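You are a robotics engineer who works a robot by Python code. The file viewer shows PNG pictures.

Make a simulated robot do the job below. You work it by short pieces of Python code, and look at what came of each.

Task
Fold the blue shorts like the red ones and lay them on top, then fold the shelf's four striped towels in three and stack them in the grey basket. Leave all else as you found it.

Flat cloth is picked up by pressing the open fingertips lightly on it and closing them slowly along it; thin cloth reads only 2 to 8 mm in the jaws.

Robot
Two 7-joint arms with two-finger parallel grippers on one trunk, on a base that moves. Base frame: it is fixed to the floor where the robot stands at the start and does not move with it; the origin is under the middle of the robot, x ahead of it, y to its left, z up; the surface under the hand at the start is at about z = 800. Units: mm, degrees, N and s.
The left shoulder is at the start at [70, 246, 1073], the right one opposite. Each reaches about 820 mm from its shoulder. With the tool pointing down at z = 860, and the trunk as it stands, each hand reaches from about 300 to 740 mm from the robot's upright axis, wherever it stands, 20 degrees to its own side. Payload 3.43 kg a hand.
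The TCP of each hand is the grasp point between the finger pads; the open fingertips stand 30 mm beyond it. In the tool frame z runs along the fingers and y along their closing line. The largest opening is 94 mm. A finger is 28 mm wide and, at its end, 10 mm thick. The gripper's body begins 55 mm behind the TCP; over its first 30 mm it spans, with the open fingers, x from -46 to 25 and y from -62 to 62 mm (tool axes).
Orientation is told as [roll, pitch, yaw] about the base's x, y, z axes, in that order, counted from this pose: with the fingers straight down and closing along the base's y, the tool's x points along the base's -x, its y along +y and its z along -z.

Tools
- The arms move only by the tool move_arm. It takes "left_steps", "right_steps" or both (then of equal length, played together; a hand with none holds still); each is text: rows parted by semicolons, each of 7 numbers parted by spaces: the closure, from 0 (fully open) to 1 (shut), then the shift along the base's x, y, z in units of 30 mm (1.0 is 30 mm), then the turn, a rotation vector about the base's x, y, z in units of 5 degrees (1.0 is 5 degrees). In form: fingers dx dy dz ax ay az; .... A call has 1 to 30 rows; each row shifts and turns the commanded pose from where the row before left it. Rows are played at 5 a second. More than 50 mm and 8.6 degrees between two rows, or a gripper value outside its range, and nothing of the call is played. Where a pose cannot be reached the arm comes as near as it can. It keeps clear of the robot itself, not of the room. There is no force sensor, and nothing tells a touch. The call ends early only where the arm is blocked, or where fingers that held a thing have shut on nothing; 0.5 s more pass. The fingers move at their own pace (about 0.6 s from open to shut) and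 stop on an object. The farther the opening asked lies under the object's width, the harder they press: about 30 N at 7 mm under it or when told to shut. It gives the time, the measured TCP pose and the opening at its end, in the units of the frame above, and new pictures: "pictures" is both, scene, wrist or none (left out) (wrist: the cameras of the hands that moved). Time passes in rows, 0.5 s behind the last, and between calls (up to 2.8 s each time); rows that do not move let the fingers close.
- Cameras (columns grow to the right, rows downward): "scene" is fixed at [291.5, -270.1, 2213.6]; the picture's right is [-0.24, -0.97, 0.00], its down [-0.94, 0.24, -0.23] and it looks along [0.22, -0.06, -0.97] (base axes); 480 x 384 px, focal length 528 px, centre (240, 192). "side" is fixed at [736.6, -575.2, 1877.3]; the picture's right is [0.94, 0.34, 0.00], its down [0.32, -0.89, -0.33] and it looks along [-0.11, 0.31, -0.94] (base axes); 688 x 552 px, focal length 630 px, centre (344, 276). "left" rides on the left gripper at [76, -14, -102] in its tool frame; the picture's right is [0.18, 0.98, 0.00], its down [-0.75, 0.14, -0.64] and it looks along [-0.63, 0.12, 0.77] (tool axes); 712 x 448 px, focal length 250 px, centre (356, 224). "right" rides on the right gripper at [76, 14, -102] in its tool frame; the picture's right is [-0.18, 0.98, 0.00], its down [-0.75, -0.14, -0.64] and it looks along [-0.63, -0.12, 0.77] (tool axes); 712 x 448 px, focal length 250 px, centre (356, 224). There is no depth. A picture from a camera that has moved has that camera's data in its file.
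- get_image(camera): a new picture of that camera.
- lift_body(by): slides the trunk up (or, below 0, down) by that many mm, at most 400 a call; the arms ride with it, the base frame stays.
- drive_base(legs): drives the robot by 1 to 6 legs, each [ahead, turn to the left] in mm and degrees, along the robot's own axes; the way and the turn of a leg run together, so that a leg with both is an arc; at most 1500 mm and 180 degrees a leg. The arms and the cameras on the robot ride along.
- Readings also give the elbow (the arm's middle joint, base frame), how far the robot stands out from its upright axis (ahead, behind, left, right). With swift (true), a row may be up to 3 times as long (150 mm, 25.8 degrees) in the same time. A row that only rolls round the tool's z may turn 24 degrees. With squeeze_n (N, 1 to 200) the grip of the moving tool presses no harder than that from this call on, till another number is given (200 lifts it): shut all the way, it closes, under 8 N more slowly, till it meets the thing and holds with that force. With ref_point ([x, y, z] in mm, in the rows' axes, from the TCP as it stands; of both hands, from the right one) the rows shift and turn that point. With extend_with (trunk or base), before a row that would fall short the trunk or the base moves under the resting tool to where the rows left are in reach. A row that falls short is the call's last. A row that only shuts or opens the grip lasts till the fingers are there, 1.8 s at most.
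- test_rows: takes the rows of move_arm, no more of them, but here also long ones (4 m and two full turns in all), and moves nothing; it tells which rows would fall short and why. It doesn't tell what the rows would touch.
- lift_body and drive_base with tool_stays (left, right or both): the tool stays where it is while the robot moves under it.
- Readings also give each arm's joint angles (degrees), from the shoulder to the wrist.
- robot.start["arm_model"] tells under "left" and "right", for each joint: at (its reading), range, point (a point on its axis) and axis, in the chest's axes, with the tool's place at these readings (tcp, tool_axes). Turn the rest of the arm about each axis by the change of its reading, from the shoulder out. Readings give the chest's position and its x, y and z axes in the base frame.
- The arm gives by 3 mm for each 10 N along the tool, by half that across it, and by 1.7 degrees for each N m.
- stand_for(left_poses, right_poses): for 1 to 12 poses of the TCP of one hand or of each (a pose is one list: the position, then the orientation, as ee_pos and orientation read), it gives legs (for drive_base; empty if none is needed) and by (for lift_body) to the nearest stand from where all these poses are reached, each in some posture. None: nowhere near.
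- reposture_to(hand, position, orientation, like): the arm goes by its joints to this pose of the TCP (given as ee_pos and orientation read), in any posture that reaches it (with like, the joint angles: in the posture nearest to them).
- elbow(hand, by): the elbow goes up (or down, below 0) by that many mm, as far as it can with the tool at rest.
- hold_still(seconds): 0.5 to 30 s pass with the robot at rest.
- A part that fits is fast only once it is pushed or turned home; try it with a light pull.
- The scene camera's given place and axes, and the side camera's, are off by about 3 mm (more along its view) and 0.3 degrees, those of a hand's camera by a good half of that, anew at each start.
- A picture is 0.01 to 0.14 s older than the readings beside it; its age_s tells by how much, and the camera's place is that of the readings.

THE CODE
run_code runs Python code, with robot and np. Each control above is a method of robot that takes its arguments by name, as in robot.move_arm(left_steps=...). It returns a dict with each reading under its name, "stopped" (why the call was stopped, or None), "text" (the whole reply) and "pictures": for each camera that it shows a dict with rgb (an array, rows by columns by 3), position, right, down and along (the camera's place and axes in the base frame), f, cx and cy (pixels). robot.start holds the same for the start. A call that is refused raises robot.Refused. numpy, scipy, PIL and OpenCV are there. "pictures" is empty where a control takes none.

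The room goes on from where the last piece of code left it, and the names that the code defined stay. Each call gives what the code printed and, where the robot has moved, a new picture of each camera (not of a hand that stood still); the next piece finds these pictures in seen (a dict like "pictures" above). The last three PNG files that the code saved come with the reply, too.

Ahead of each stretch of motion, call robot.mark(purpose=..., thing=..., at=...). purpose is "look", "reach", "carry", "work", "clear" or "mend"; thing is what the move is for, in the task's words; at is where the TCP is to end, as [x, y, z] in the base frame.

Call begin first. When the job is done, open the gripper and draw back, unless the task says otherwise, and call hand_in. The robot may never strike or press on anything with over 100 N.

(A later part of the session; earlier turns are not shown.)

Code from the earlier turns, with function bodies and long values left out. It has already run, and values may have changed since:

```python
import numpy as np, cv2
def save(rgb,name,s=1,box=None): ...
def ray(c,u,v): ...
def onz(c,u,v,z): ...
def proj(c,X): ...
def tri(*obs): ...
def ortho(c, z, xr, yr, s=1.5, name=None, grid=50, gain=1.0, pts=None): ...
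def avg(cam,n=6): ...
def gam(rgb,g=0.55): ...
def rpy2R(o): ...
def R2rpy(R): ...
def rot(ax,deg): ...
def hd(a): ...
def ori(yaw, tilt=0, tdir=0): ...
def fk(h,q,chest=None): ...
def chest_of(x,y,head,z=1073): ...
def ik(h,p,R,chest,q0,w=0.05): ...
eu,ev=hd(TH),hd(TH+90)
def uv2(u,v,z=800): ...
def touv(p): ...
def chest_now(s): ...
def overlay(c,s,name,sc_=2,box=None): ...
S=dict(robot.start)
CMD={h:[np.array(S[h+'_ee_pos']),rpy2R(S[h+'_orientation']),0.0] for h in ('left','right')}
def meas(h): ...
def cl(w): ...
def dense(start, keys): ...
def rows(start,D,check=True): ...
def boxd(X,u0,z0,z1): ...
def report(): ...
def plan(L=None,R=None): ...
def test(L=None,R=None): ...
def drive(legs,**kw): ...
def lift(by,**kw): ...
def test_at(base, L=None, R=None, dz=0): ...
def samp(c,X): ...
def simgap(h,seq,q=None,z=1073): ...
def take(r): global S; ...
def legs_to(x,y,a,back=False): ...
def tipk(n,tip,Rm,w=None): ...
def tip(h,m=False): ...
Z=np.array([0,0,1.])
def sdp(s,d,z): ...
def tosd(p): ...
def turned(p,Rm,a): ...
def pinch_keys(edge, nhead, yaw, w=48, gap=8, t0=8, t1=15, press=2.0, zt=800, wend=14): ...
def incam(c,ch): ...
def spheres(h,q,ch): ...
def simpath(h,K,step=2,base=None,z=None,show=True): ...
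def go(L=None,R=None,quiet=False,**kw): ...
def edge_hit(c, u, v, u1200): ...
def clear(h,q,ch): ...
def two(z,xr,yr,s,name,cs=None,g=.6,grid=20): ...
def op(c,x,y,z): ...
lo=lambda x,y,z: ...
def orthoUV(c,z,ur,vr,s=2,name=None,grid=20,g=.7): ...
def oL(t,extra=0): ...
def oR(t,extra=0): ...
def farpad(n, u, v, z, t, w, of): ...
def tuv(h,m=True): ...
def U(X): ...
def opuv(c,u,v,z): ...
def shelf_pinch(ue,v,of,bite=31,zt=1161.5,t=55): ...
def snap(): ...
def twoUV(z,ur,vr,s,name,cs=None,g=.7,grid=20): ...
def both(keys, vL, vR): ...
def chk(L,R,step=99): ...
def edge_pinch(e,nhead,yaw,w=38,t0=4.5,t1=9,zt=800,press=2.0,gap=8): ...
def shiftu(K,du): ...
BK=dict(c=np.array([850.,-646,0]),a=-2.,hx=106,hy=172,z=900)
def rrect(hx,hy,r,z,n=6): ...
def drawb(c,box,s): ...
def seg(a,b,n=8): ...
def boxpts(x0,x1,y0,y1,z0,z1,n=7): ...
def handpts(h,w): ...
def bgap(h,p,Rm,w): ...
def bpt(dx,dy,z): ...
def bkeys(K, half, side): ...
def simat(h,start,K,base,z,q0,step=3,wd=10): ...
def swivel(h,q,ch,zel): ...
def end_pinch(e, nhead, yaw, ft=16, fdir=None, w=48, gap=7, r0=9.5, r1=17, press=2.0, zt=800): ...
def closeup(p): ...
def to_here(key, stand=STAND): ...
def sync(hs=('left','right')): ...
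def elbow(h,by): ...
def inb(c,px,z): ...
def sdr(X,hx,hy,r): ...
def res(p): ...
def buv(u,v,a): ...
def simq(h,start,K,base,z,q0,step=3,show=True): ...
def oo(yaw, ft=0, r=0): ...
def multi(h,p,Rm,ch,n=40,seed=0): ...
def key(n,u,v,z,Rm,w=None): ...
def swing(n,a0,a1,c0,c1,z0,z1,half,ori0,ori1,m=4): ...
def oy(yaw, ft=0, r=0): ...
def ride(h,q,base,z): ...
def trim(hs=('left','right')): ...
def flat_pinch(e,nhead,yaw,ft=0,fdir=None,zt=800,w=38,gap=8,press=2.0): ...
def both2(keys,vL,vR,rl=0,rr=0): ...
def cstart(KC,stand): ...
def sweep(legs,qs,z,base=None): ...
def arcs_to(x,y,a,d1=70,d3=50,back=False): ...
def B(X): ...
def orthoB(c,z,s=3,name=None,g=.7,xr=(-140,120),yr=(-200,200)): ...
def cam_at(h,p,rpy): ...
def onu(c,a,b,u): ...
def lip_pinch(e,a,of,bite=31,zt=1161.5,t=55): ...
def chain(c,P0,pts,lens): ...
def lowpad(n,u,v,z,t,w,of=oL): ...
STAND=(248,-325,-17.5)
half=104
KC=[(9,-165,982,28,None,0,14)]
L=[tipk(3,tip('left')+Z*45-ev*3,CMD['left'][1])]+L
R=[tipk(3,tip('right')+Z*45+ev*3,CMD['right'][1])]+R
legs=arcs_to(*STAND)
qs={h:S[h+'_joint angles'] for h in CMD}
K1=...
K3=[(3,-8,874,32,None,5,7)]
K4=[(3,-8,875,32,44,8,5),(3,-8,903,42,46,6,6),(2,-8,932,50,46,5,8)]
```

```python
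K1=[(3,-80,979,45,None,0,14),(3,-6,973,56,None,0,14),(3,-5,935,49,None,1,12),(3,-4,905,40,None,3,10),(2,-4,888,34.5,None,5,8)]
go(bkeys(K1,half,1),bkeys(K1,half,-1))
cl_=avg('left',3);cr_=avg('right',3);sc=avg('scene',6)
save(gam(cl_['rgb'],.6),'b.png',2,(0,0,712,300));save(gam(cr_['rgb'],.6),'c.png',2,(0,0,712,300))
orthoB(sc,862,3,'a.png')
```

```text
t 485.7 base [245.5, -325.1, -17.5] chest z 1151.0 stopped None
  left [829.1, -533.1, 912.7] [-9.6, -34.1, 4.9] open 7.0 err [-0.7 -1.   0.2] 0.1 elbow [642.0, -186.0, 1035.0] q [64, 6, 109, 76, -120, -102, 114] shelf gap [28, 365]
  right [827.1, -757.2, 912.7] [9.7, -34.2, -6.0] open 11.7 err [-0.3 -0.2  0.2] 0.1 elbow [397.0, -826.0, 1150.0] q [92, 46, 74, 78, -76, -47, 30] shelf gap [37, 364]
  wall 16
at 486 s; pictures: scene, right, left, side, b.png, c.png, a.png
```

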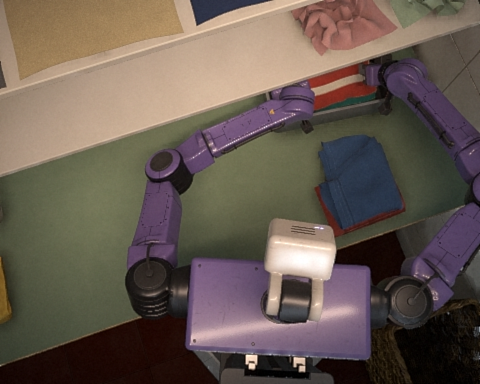

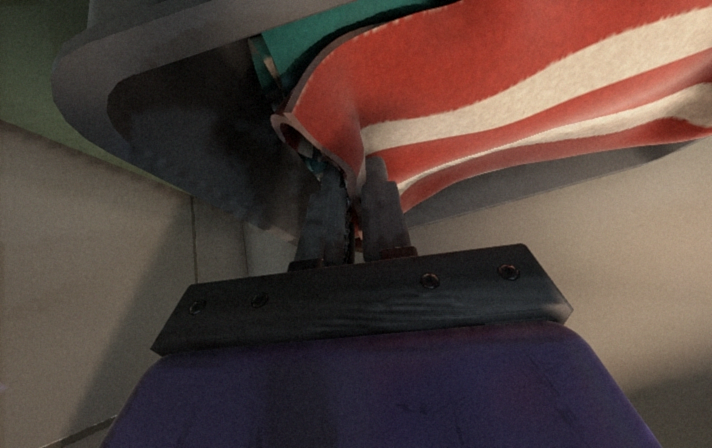

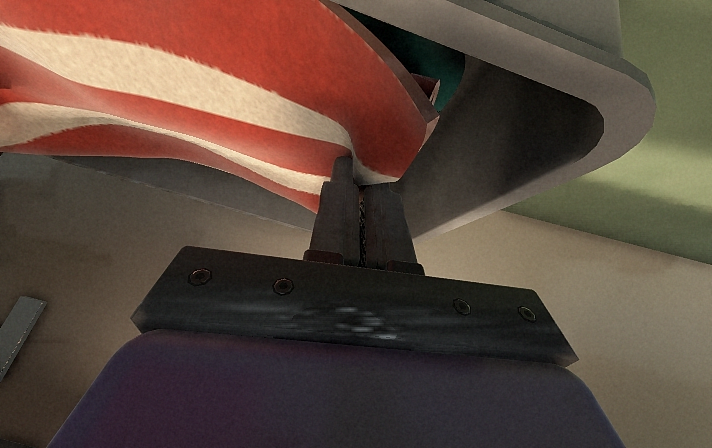

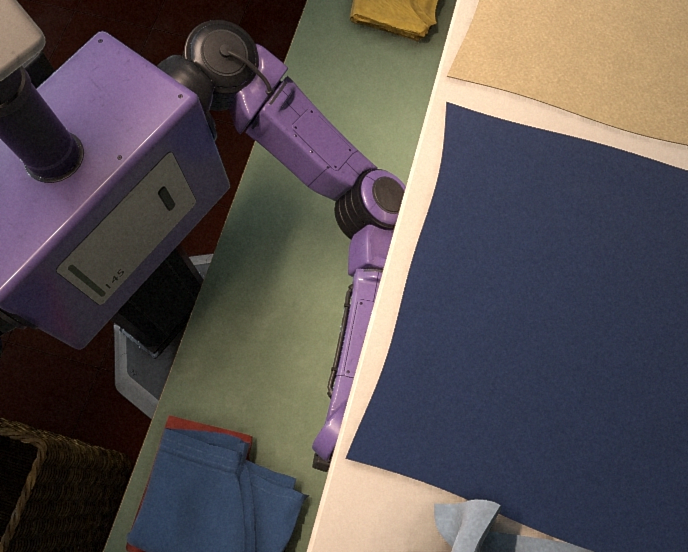

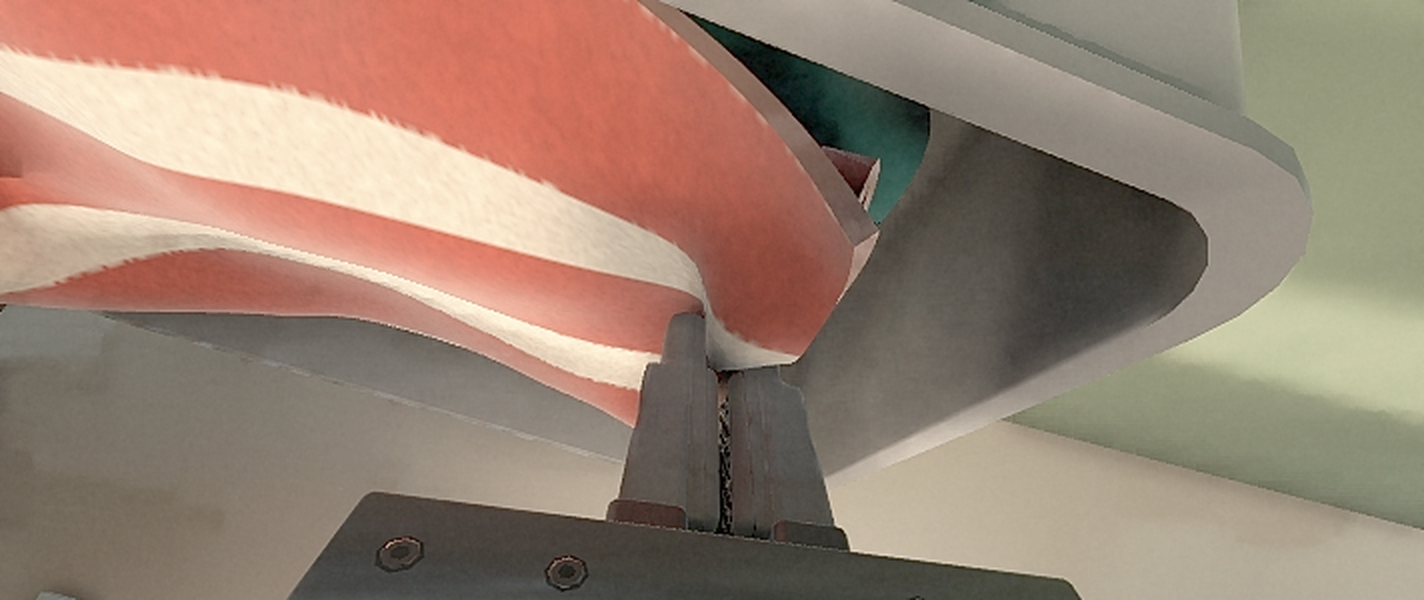

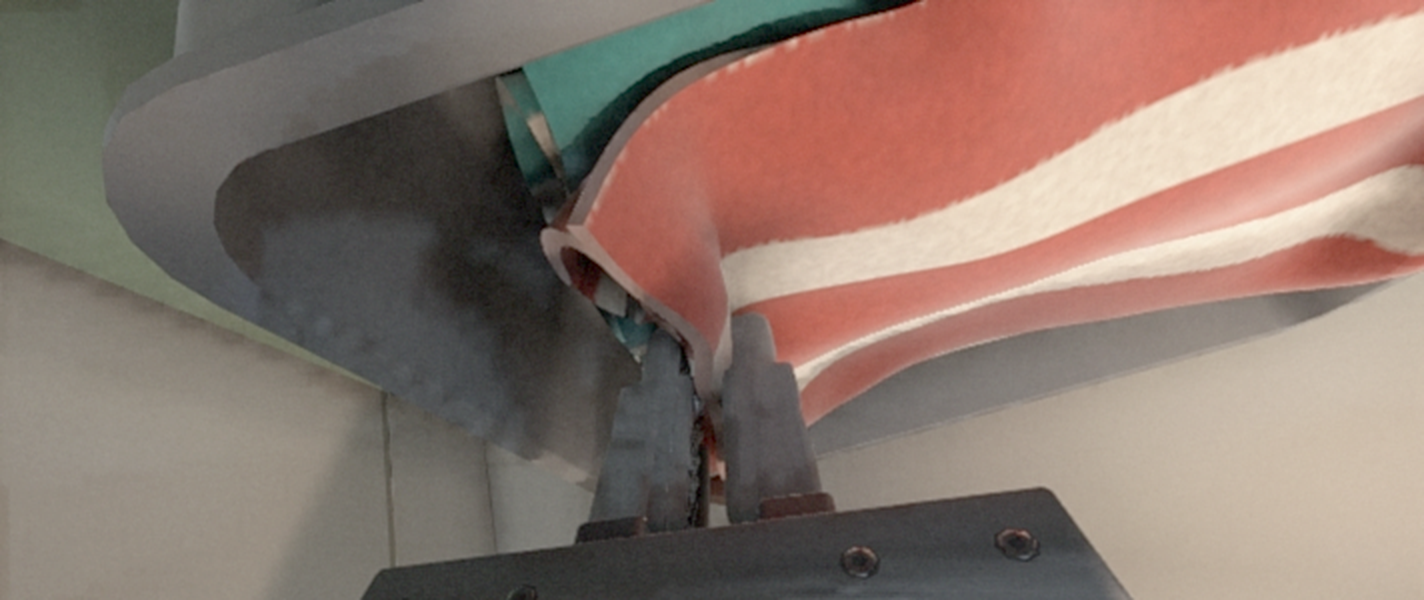

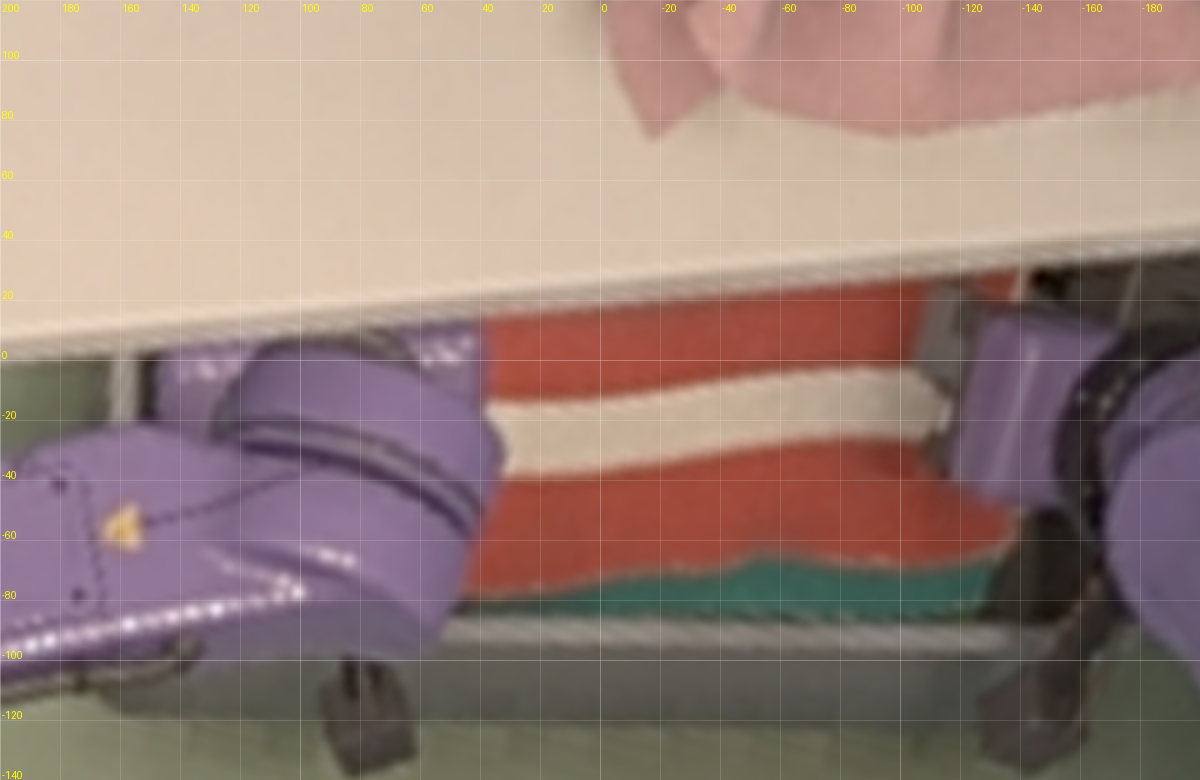

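```python
dxs={'left':-9,'right':-14};KK={}
for h,sd_ in (('left',1),('right',-1)):
    d=dxs[h]
    K3=[(3,d,873,29.5,None,6,7)]
    K4=[(3,d,874,30,44,9,5),(3,d+1,903,41,46,7,6),(2,d+1,932,50,46,5,8)]
    KK[h]=bkeys(K3,half,sd_),bkeys(K4,half,sd_)
    simat(h,CMD[h],KK[h][0]+KK[h][1],S['robot x, y, heading'],S['chest position'][2],S[h+'_joint angles'],step=0,wd=14)
go(KK['left'][0],KK['right'][0])
cl_=avg('left',3);cr_=avg('right',3);sc=avg('scene',6)
save(gam(cl_['rgb'],.6),'b.png',2,(0,0,712,300));save(gam(cr_['rgb'],.6),'c.png',2,(0,0,712,300))
orthoB(sc,862,3,'a.png')
```

```text
left [245.5, -325.1, -17.5] 1151.0 least shelf, basket, -err [29. 16. -0.]
right [245.5, -325.1, -17.5] 1151.0 least shelf, basket, -err [38. 16. -0.]
t 486.9 base [245.5, -325.0, -17.5] chest z 1151.0 stopped None
  left [826.3, -531.8, 899.4] [-8.4, -29.5, 3.3] open 7.0 err [-0.7 -0.4  0.5] 0.5 elbow [641.0, -188.1, 1034.0] q [64, 6, 110, 74, -116, -102, 111] shelf gap [31, 370]
  right [819.7, -756.9, 899.2] [8.2, -29.4, -4.6] open 11.4 err [0.1 0.8 0.3] 0.2 elbow [404.0, -822.0, 1149.0] q [92, 44, 72, 75, -72, -52, 30] shelf gap [39, 366]
  wall 8
at 487 s; pictures: scene, right, left, side, b.png, c.png, a.png
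```

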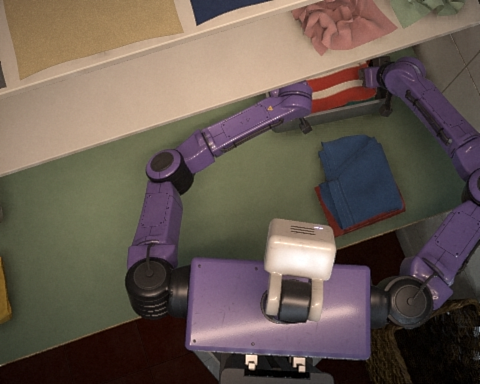

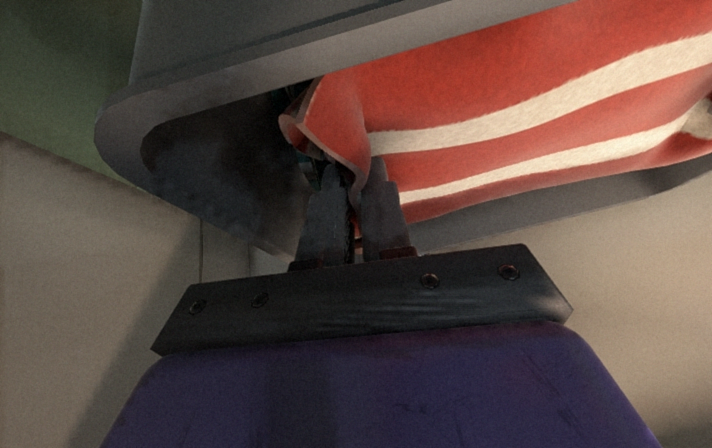

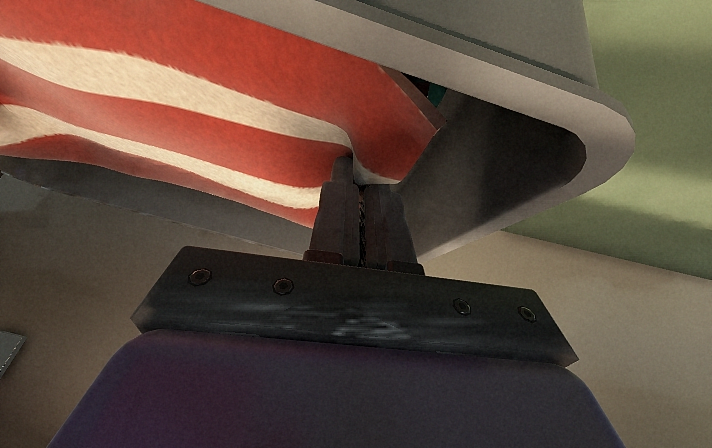

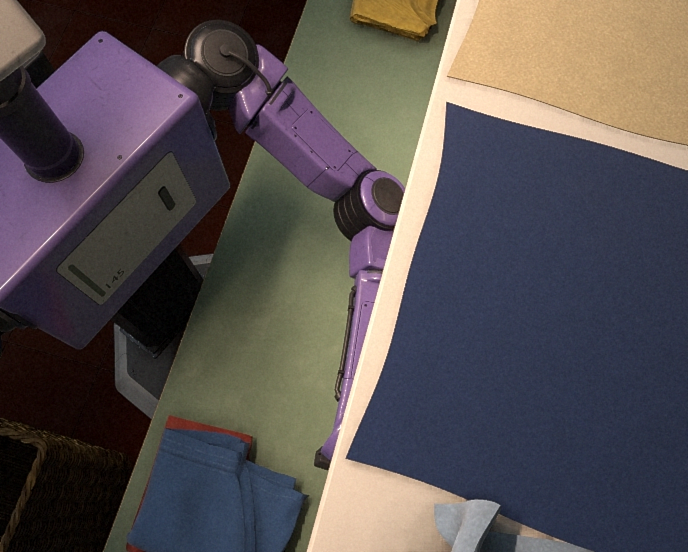

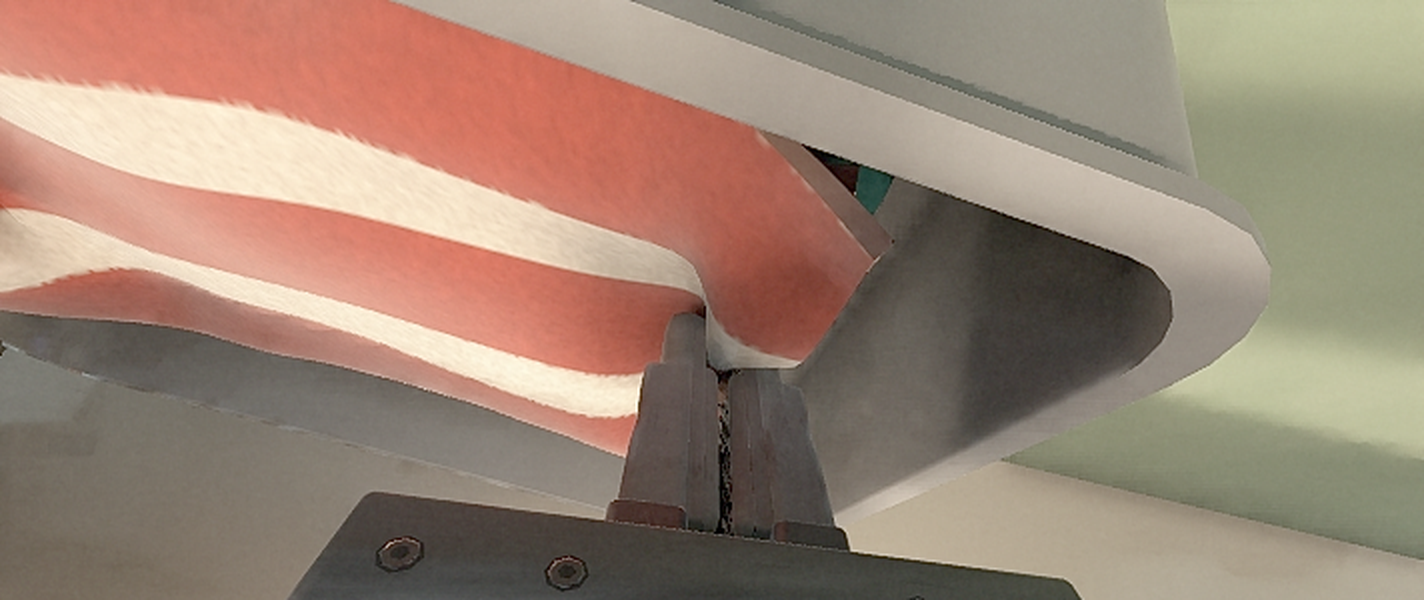

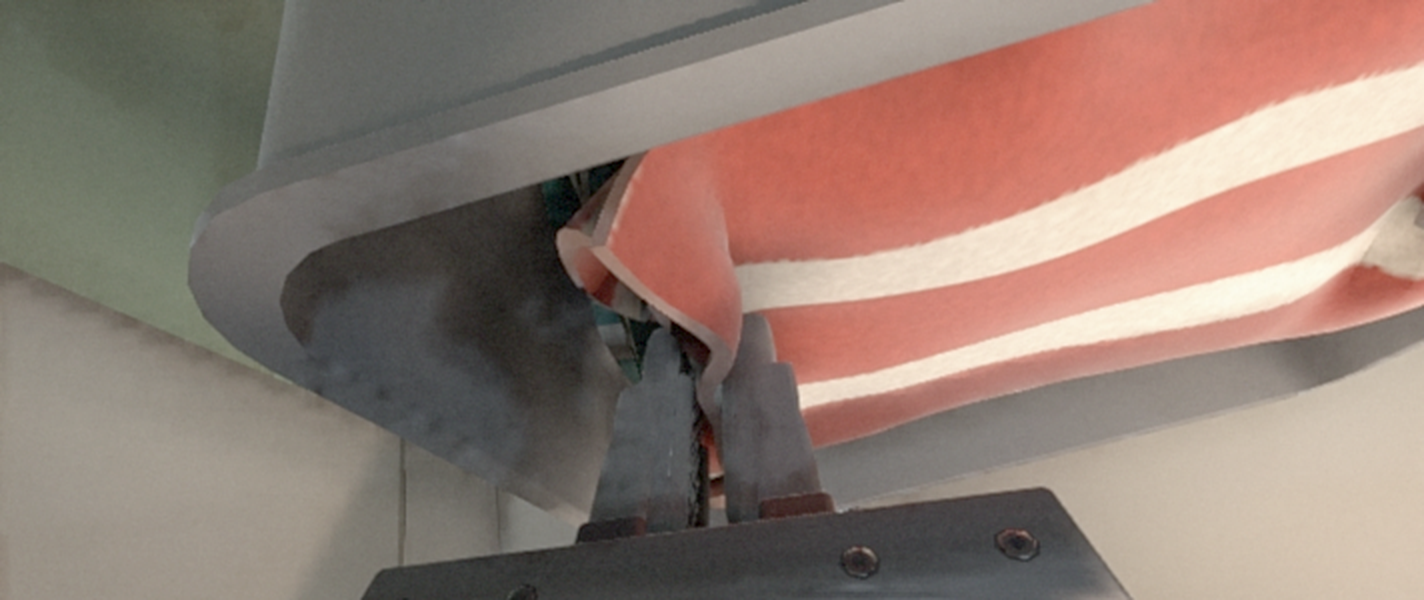

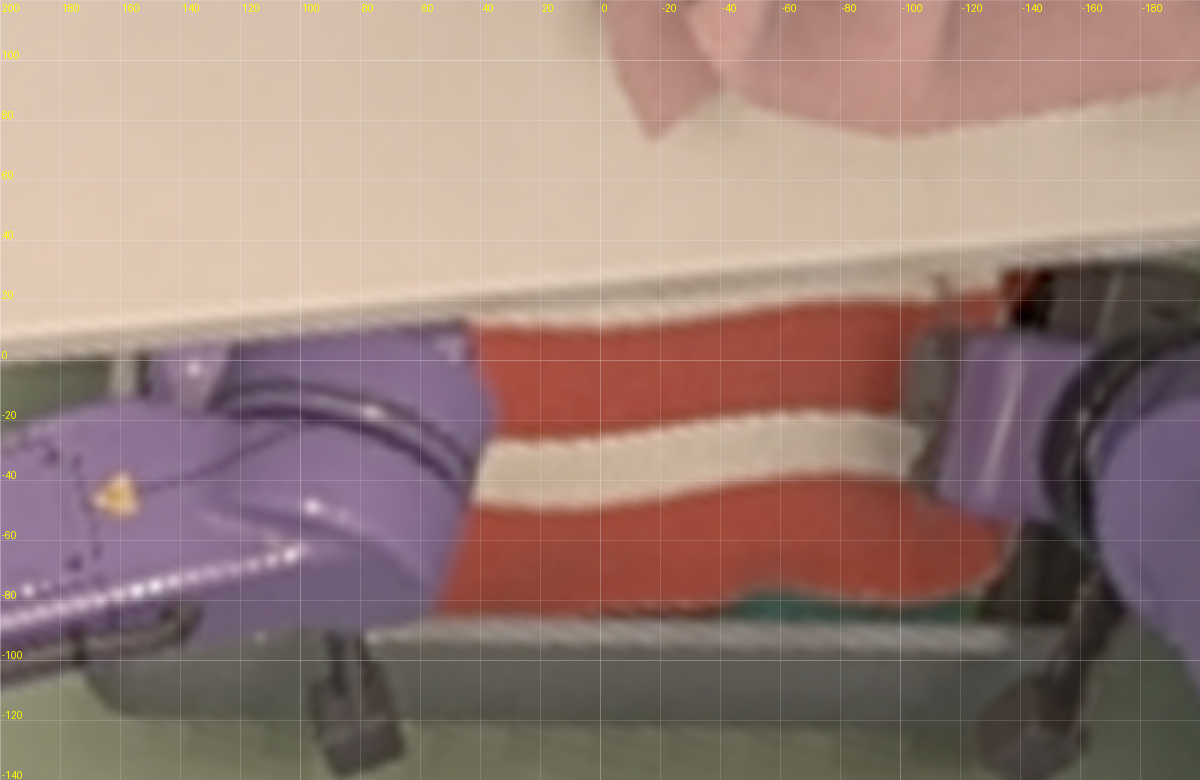

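```python
robot.mark(purpose='clear',thing='red striped towel',at=list(bpt(-110,-112,985)))
go(KK['left'][1],KK['right'][1])
cl_=avg('left',3);cr_=avg('right',3)
save(gam(cl_['rgb'],.7),'a.png',2,(0,0,712,260));save(gam(cr_['rgb'],.7),'b.png',2,(0,0,712,260))
```

```text
t 489.1 base [245.5, -325.0, -17.5] chest z 1150.5 stopped None
  left [819.2, -532.7, 951.2] [-12.4, -49.3, 8.6] open 47.1 err [-0.6  0.1  0.1] 0.3 elbow [646.0, -180.0, 1039.0] q [66, 8, 104, 85, -130, -108, 124] shelf gap [47, 363]
  right [812.3, -756.1, 951.4] [12.0, -49.3, -9.9] open 46.5 err [-0.2  0.   0.3] 0.3 elbow [350.0, -850.0, 1154.0] q [94, 56, 73, 93, -103, -33, 47] shelf gap [67, 367]
  wall 10
at 489 s; pictures: scene, right, left, side, a.png, b.png
```

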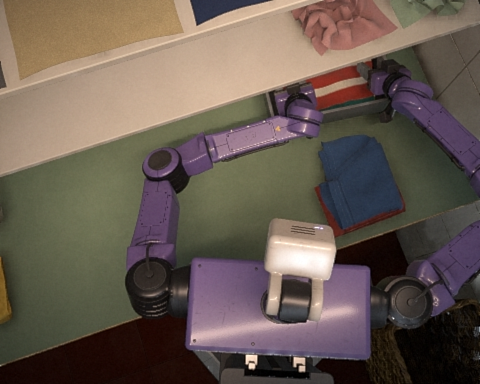

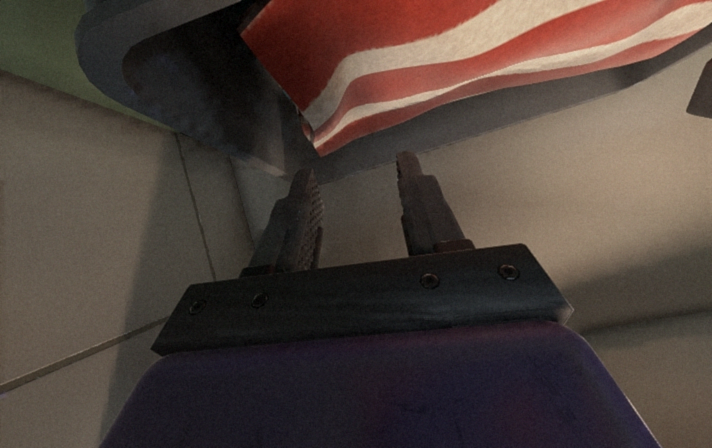

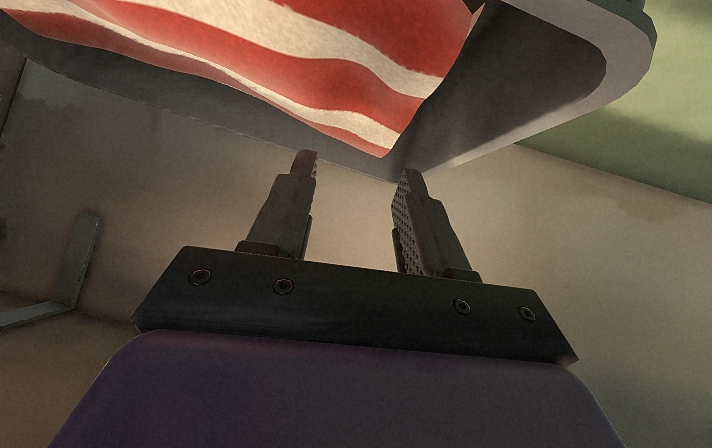

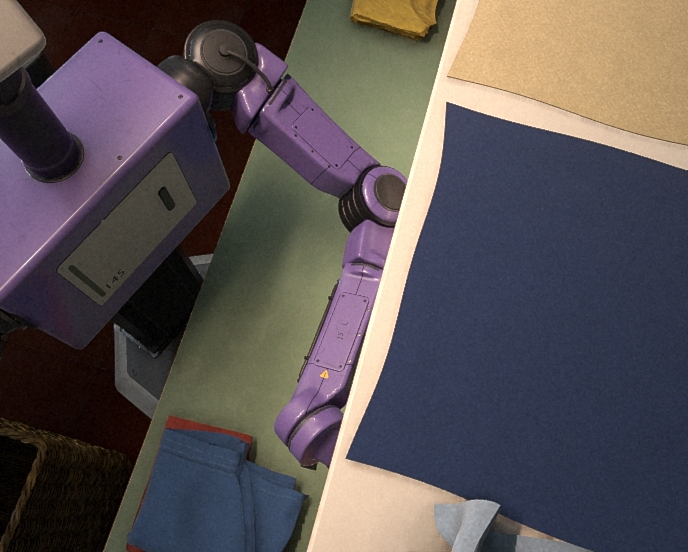

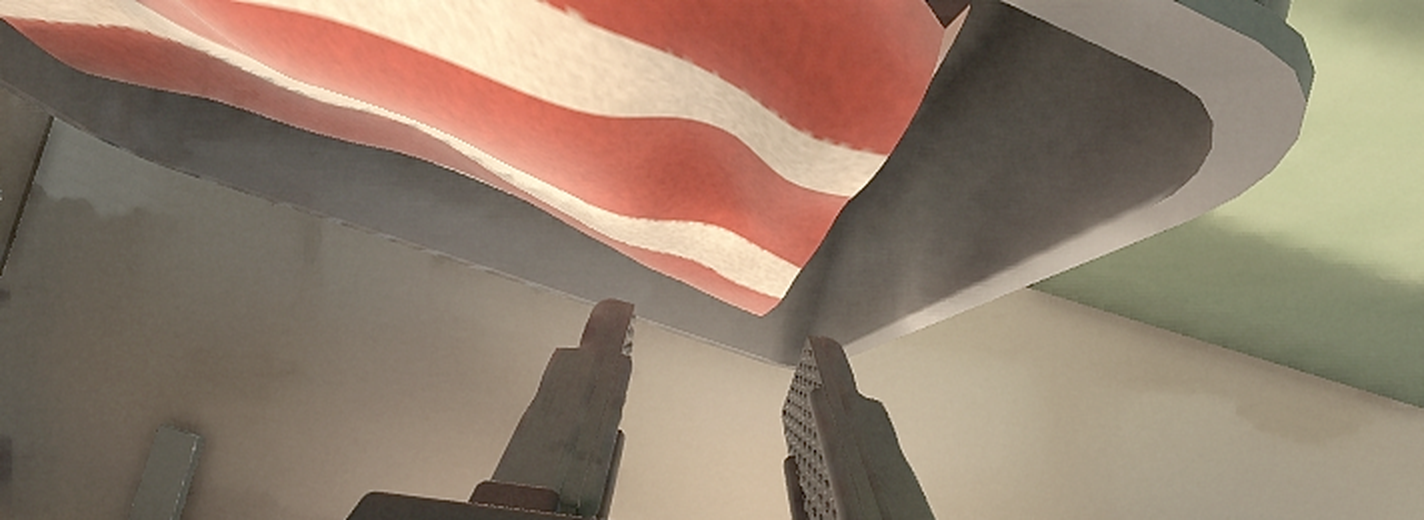

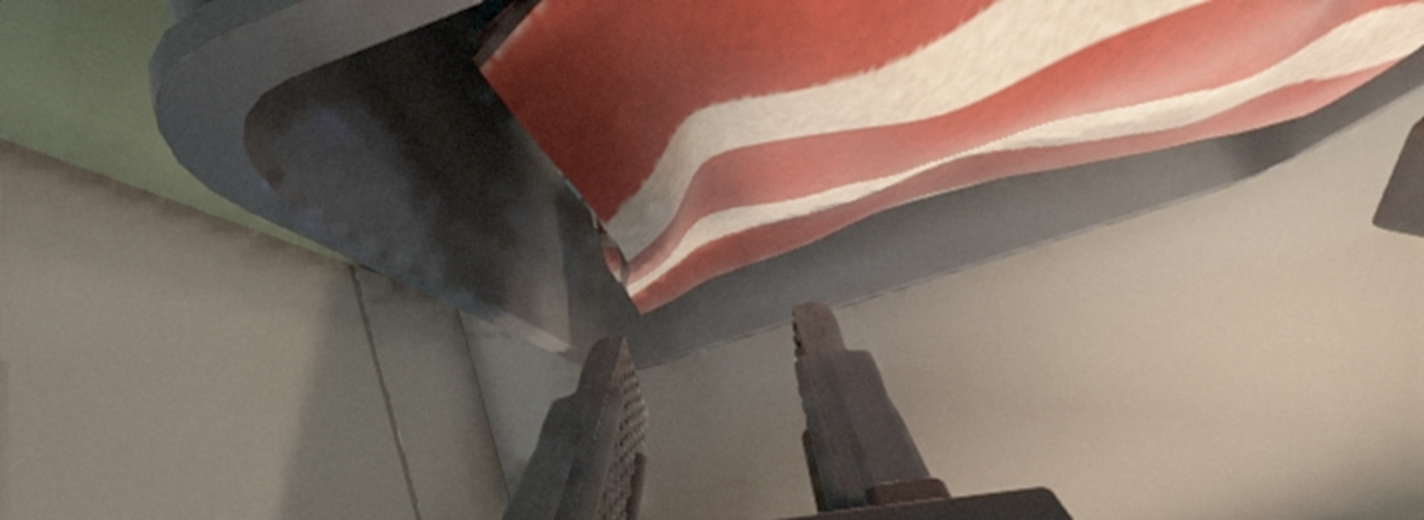

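```python
c1L,c1R=cl_,cr_
KO=[(2,-18,957,54,45,4,10),(3,-95,972,46,45,4,10)]
KOr=KO+[(4,-200,987,28,45,0,4)];KOl=KO+[(4,-175,982,32,45,15,8)]
L,R=bkeys(KOl,half,1),bkeys(KOr,half,-1)
for h,K in (('left',L),('right',R)): simat(h,CMD[h],K,S['robot x, y, heading'],S['chest position'][2],S[h+'_joint angles'],step=0)
robot.mark(purpose='clear',thing='red striped towel',at=list(R[-1][1]))
go(L,R)
sc=avg('scene',8);orthoB(sc,868,3,'a.png')
cl_=avg('left',4);cr_=avg('right',4)
save(gam(cr_['rgb'],.6),'b.png',4,(240,40,620,220));save(gam(cl_['rgb'],.6),'c.png',4,(90,20,470,200))
```

```text
left [245.5, -325.0, -17.5] 1150.5 least shelf, basket, -err [48. 42. -0.]
right [245.5, -325.0, -17.5] 1150.5 least shelf, basket, -err [60. 42. -0.]
t 491.4 base [245.4, -325.0, -17.5] chest z 1149.8 stopped None
  left [659.8, -519.9, 1007.7] [-9.3, -31.7, 4.3] open 43.9 err [-0.2  0.4  0.5] 0.1 elbow [629.0, -203.0, 1019.0] q [61, 2, 115, 106, -83, -158, 162] shelf gap [82, 302]
  right [634.4, -748.7, 1013.7] [4.4, -28.0, -2.7] open 46.5 err [-0.  -0.3  0.3] 0.1 elbow [229.0, -871.0, 1170.0] q [111, 80, 74, 122, -73, -76, 50] shelf gap [124, 308]
  wall 1
at 491 s; pictures: scene, right, left, side, a.png, b.png, c.png
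```

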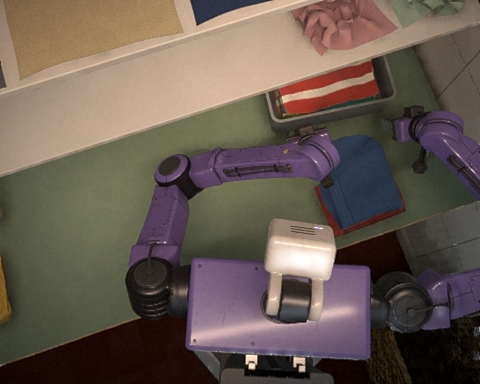

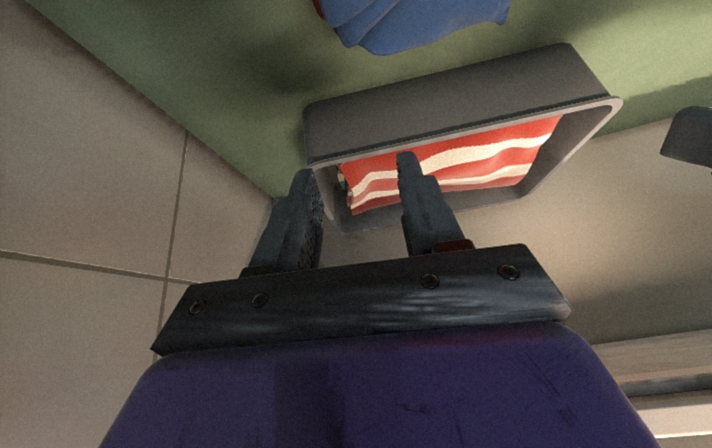

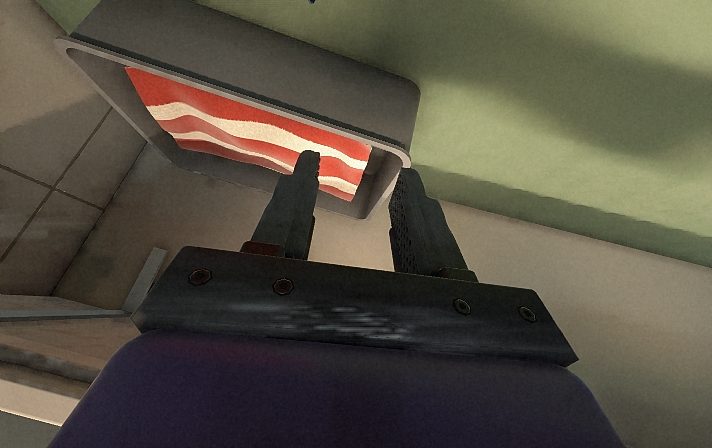

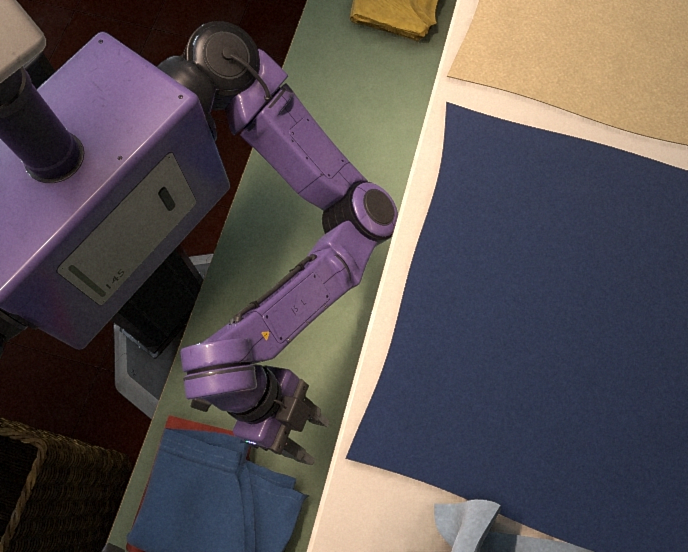

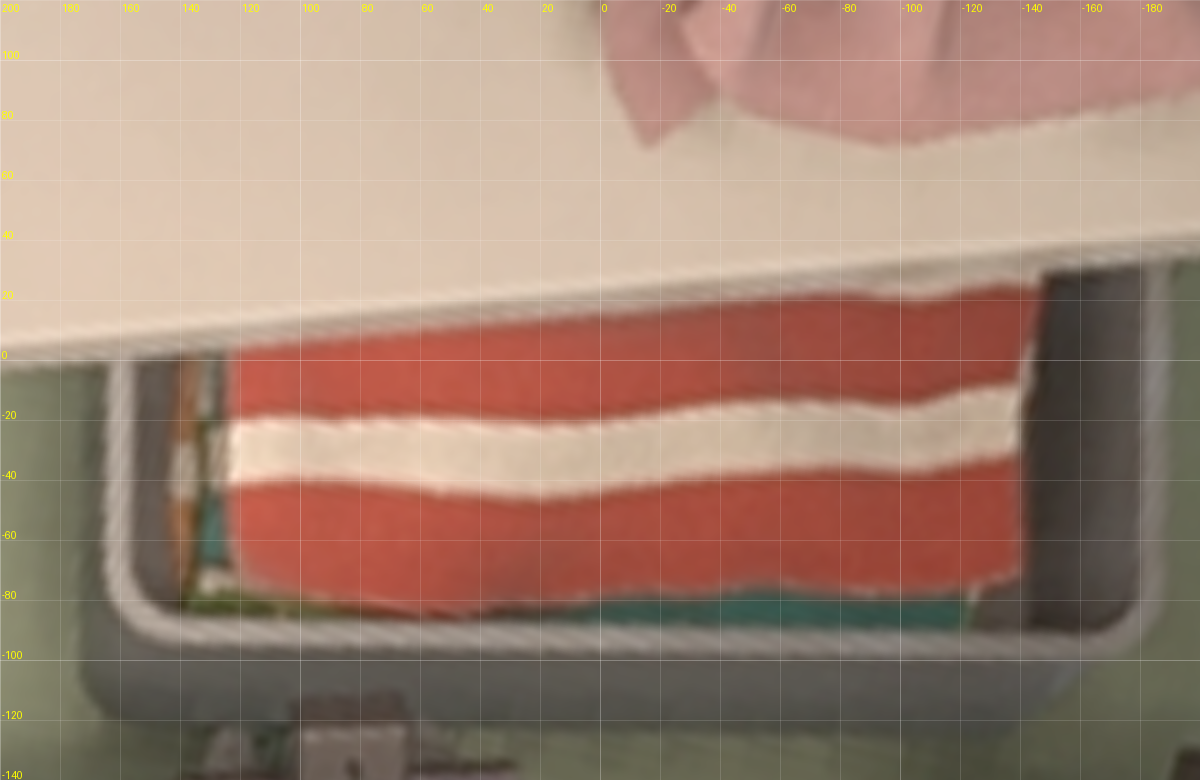

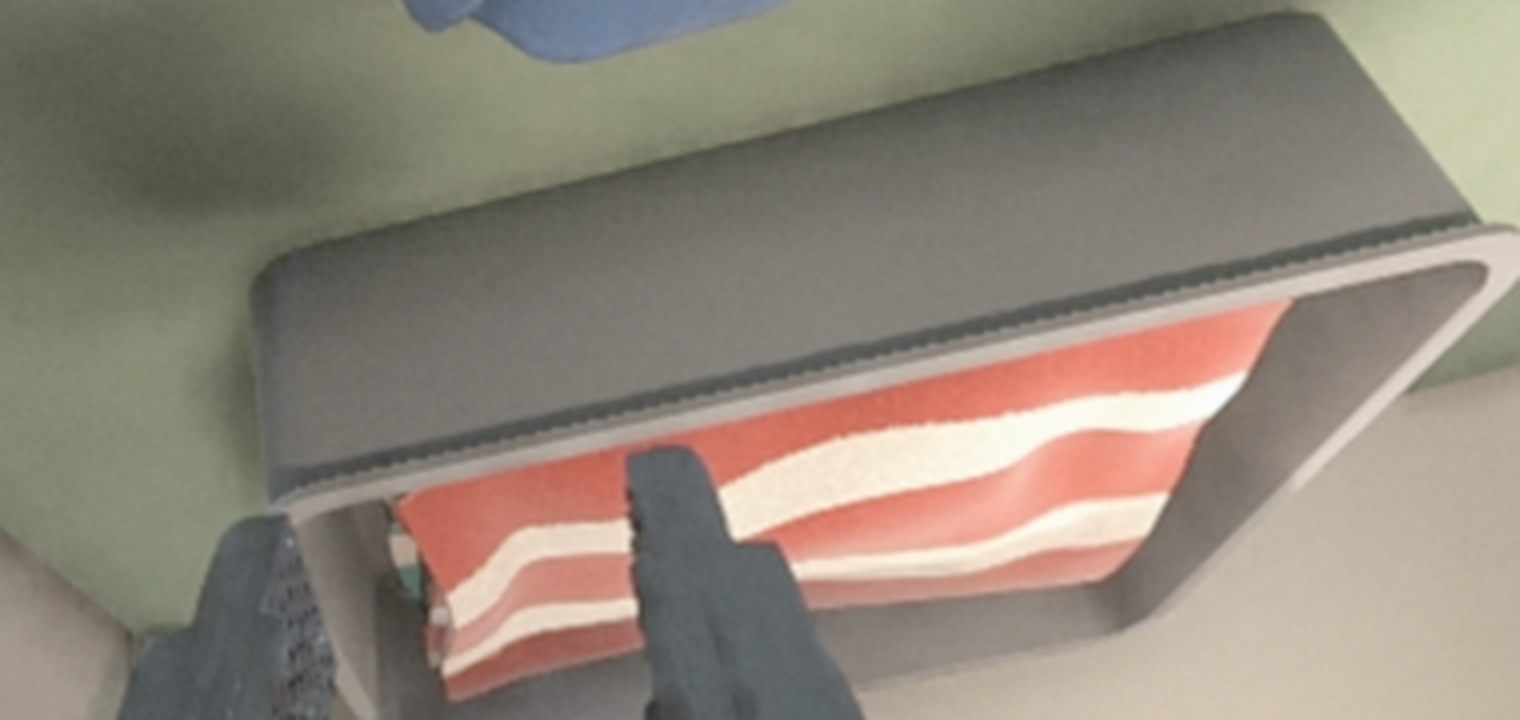

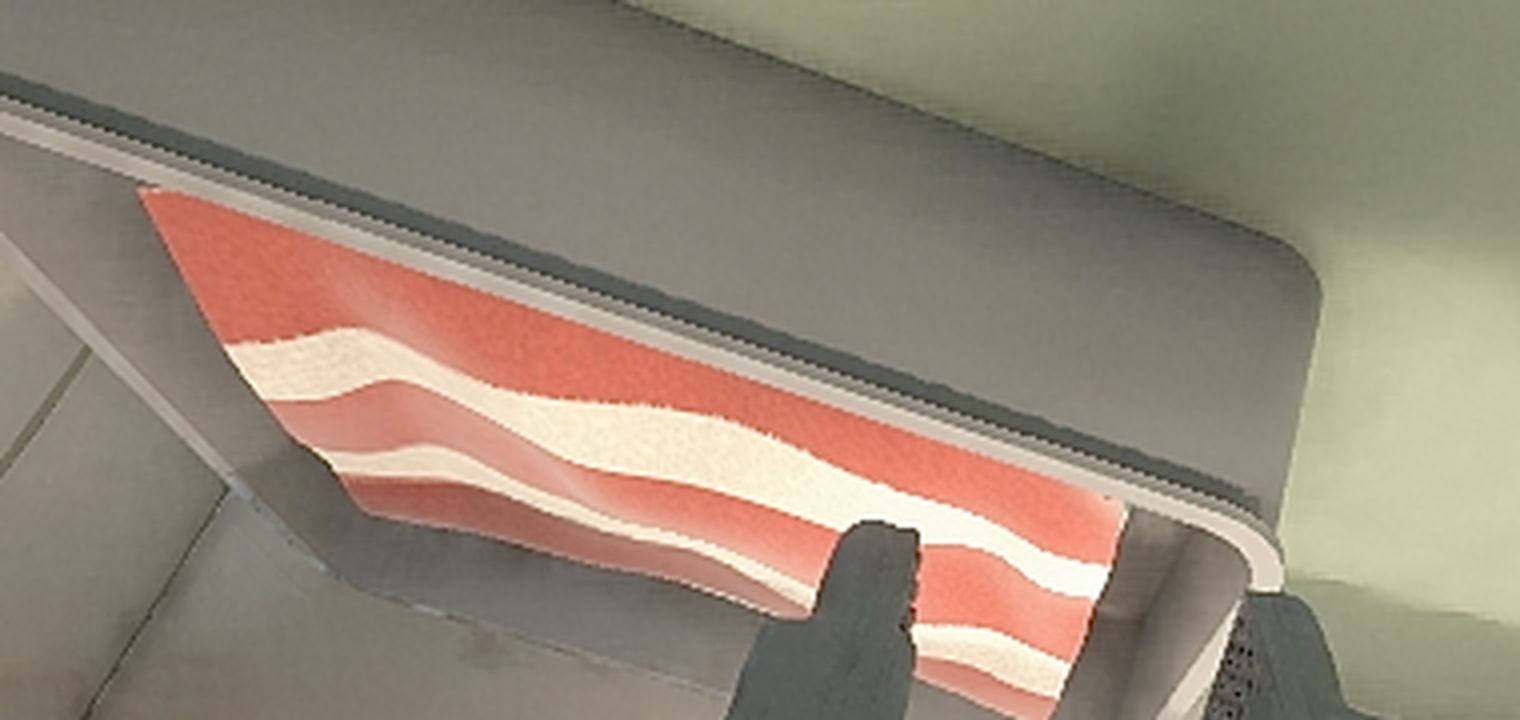

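```python
Rr=lambda a,b:(cr_,240+a/4,40+b/4);Ll=lambda a,b:(cl_,90+a/4,20+b/4)
for nm,o in dict(near_R=[Rr(400,497),Ll(138,188)],s1n_R=[Rr(443,600),Ll(228,345)],s1f_R=[Rr(448,630),Ll(270,400)],s2n_R=[Rr(444,662),Ll(325,458)],far_R=[Rr(452,700),Ll(362,512)],
   s1n_L=[Rr(1246,374),Ll(1110,567)],s1f_L=[Rr(1205,421),Ll(1095,598)],s2n_L=[Rr(1168,492),Ll(1072,662)],s2f_L=[Rr(1148,535),Ll(1060,698)]).items():
    X,e=tri(*o);print(nm,B(X),round(X[2]),e)
# height along the near white stripe's near edge, by crossing the two hand cameras
eL=np.array([(228,345),(300,338),(355,326),(420,355),(490,386),(560,397),(640,404),(710,413),(780,440),(850,470),(920,497),(990,520),(1050,560),(1110,567)])
eR=np.array([(443,600),(475,575),(500,540),(530,526),(625,520),(722,490),(790,455),(850,437),(930,424),(1010,412),(1080,396),(1160,392),(1210,385),(1246,374)])
fR=np.array([np.interp(np.linspace(0,len(eR)-1,300),np.arange(len(eR)),eR[:,i]) for i in (0,1)]).T
print(B(np.array(cl_['position'])),B(np.array(cr_['position'])))
from scipy.ndimage import map_coordinates
Q=rot(Z,BK['a'])
def sc_pt(dx,dy,z=868):
    X=BK['c']+Q@np.array([dx,dy,0.]);X[2]=z;d=X-np.array(sc['position']);w=d@sc['along']
    return sc['cx']+sc['f']*(d@sc['right'])/w,sc['cy']+sc['f']*(d@sc['down'])/w
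eS=np.array([(-41,124),(-40,95),(-43,60),(-46,20),(-42,-15),(-37,-50),(-36,-75),(-37,-105),(-32,-139)])
fS=np.array([np.interp(np.linspace(0,len(eS)-1,200),np.arange(len(eS)),eS[:,i]) for i in (0,1)]).T
for a in eL:
    r_=[tri(Ll(*a),(sc,*sc_pt(*b))) for b in fS];X,e=min(r_,key=lambda t_:np.sum(t_[1]));print(a,B(X),round(X[2]),e)
```

```text
near_R [ -87. -127.  887.] 887 [2.2, 2.2]
s1n_R [ -48. -124.  900.] 900 [3.4, 3.4]
s1f_R [ -25. -126.  899.] 899 [2.7, 2.7]
s2n_R [  14. -134.  892.] 892 [1.9, 1.9]
far_R [  46. -136.  893.] 893 [2.3, 2.3]
s1n_L [-51. 130. 886.] 886 [2.0, 2.0]
s1f_L [-29. 130. 886.] 886 [2.6, 2.6]
s2n_L [  1. 129. 893.] 893 [1.8, 1.8]
s2f_L [ 21. 129. 898.] 898 [1.8, 1.8]
[-310.  115. 1055.] [-328.  -96. 1070.]
[228 345] [ -42. -130.  892.] 892 [0.5, 0.5]
[300 338] [ -40. -116.  882.] 882 [0.1, 0.1]
[355 326] [ -38. -107.  871.] 871 [0.0, 0.0]
[420 355] [-39. -85. 875.] 875 [0.2, 0.2]
[490 386] [-41. -61. 879.] 879 [0.2, 0.2]
[560 397] [-41. -41. 876.] 876 [0.2, 0.2]
[640 404] [-43. -19. 871.] 871 [0.0, 0.0]
[710 413] [-44.   1. 868.] 868 [0.2, 0.2]
[780 440] [-47.  25. 873.] 873 [0.1, 0.1]
[850 470] [-47.  47. 875.] 875 [0.3, 0.3]
[920 497] [-45.  70. 876.] 876 [0.2, 0.2]
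[990 520] [-43.  92. 875.] 875 [0.3, 0.3]
[1050  560] [-47. 112. 886.] 886 [0.2, 0.2]
[1110  567] [-47. 129. 883.] 883 [2.1, 2.1]
at 491 s; pictures: none, as the robot has not moved
```

```python
cr_=avg('right',12)
save(gam(cr_['rgb'],.5),'a.png',12,(315,150,405,230))
save(gam(c1R['rgb'],.45),'b.png',6,(210,0,400,170))
```

```text
at 491 s; pictures: a.png, b.png
```

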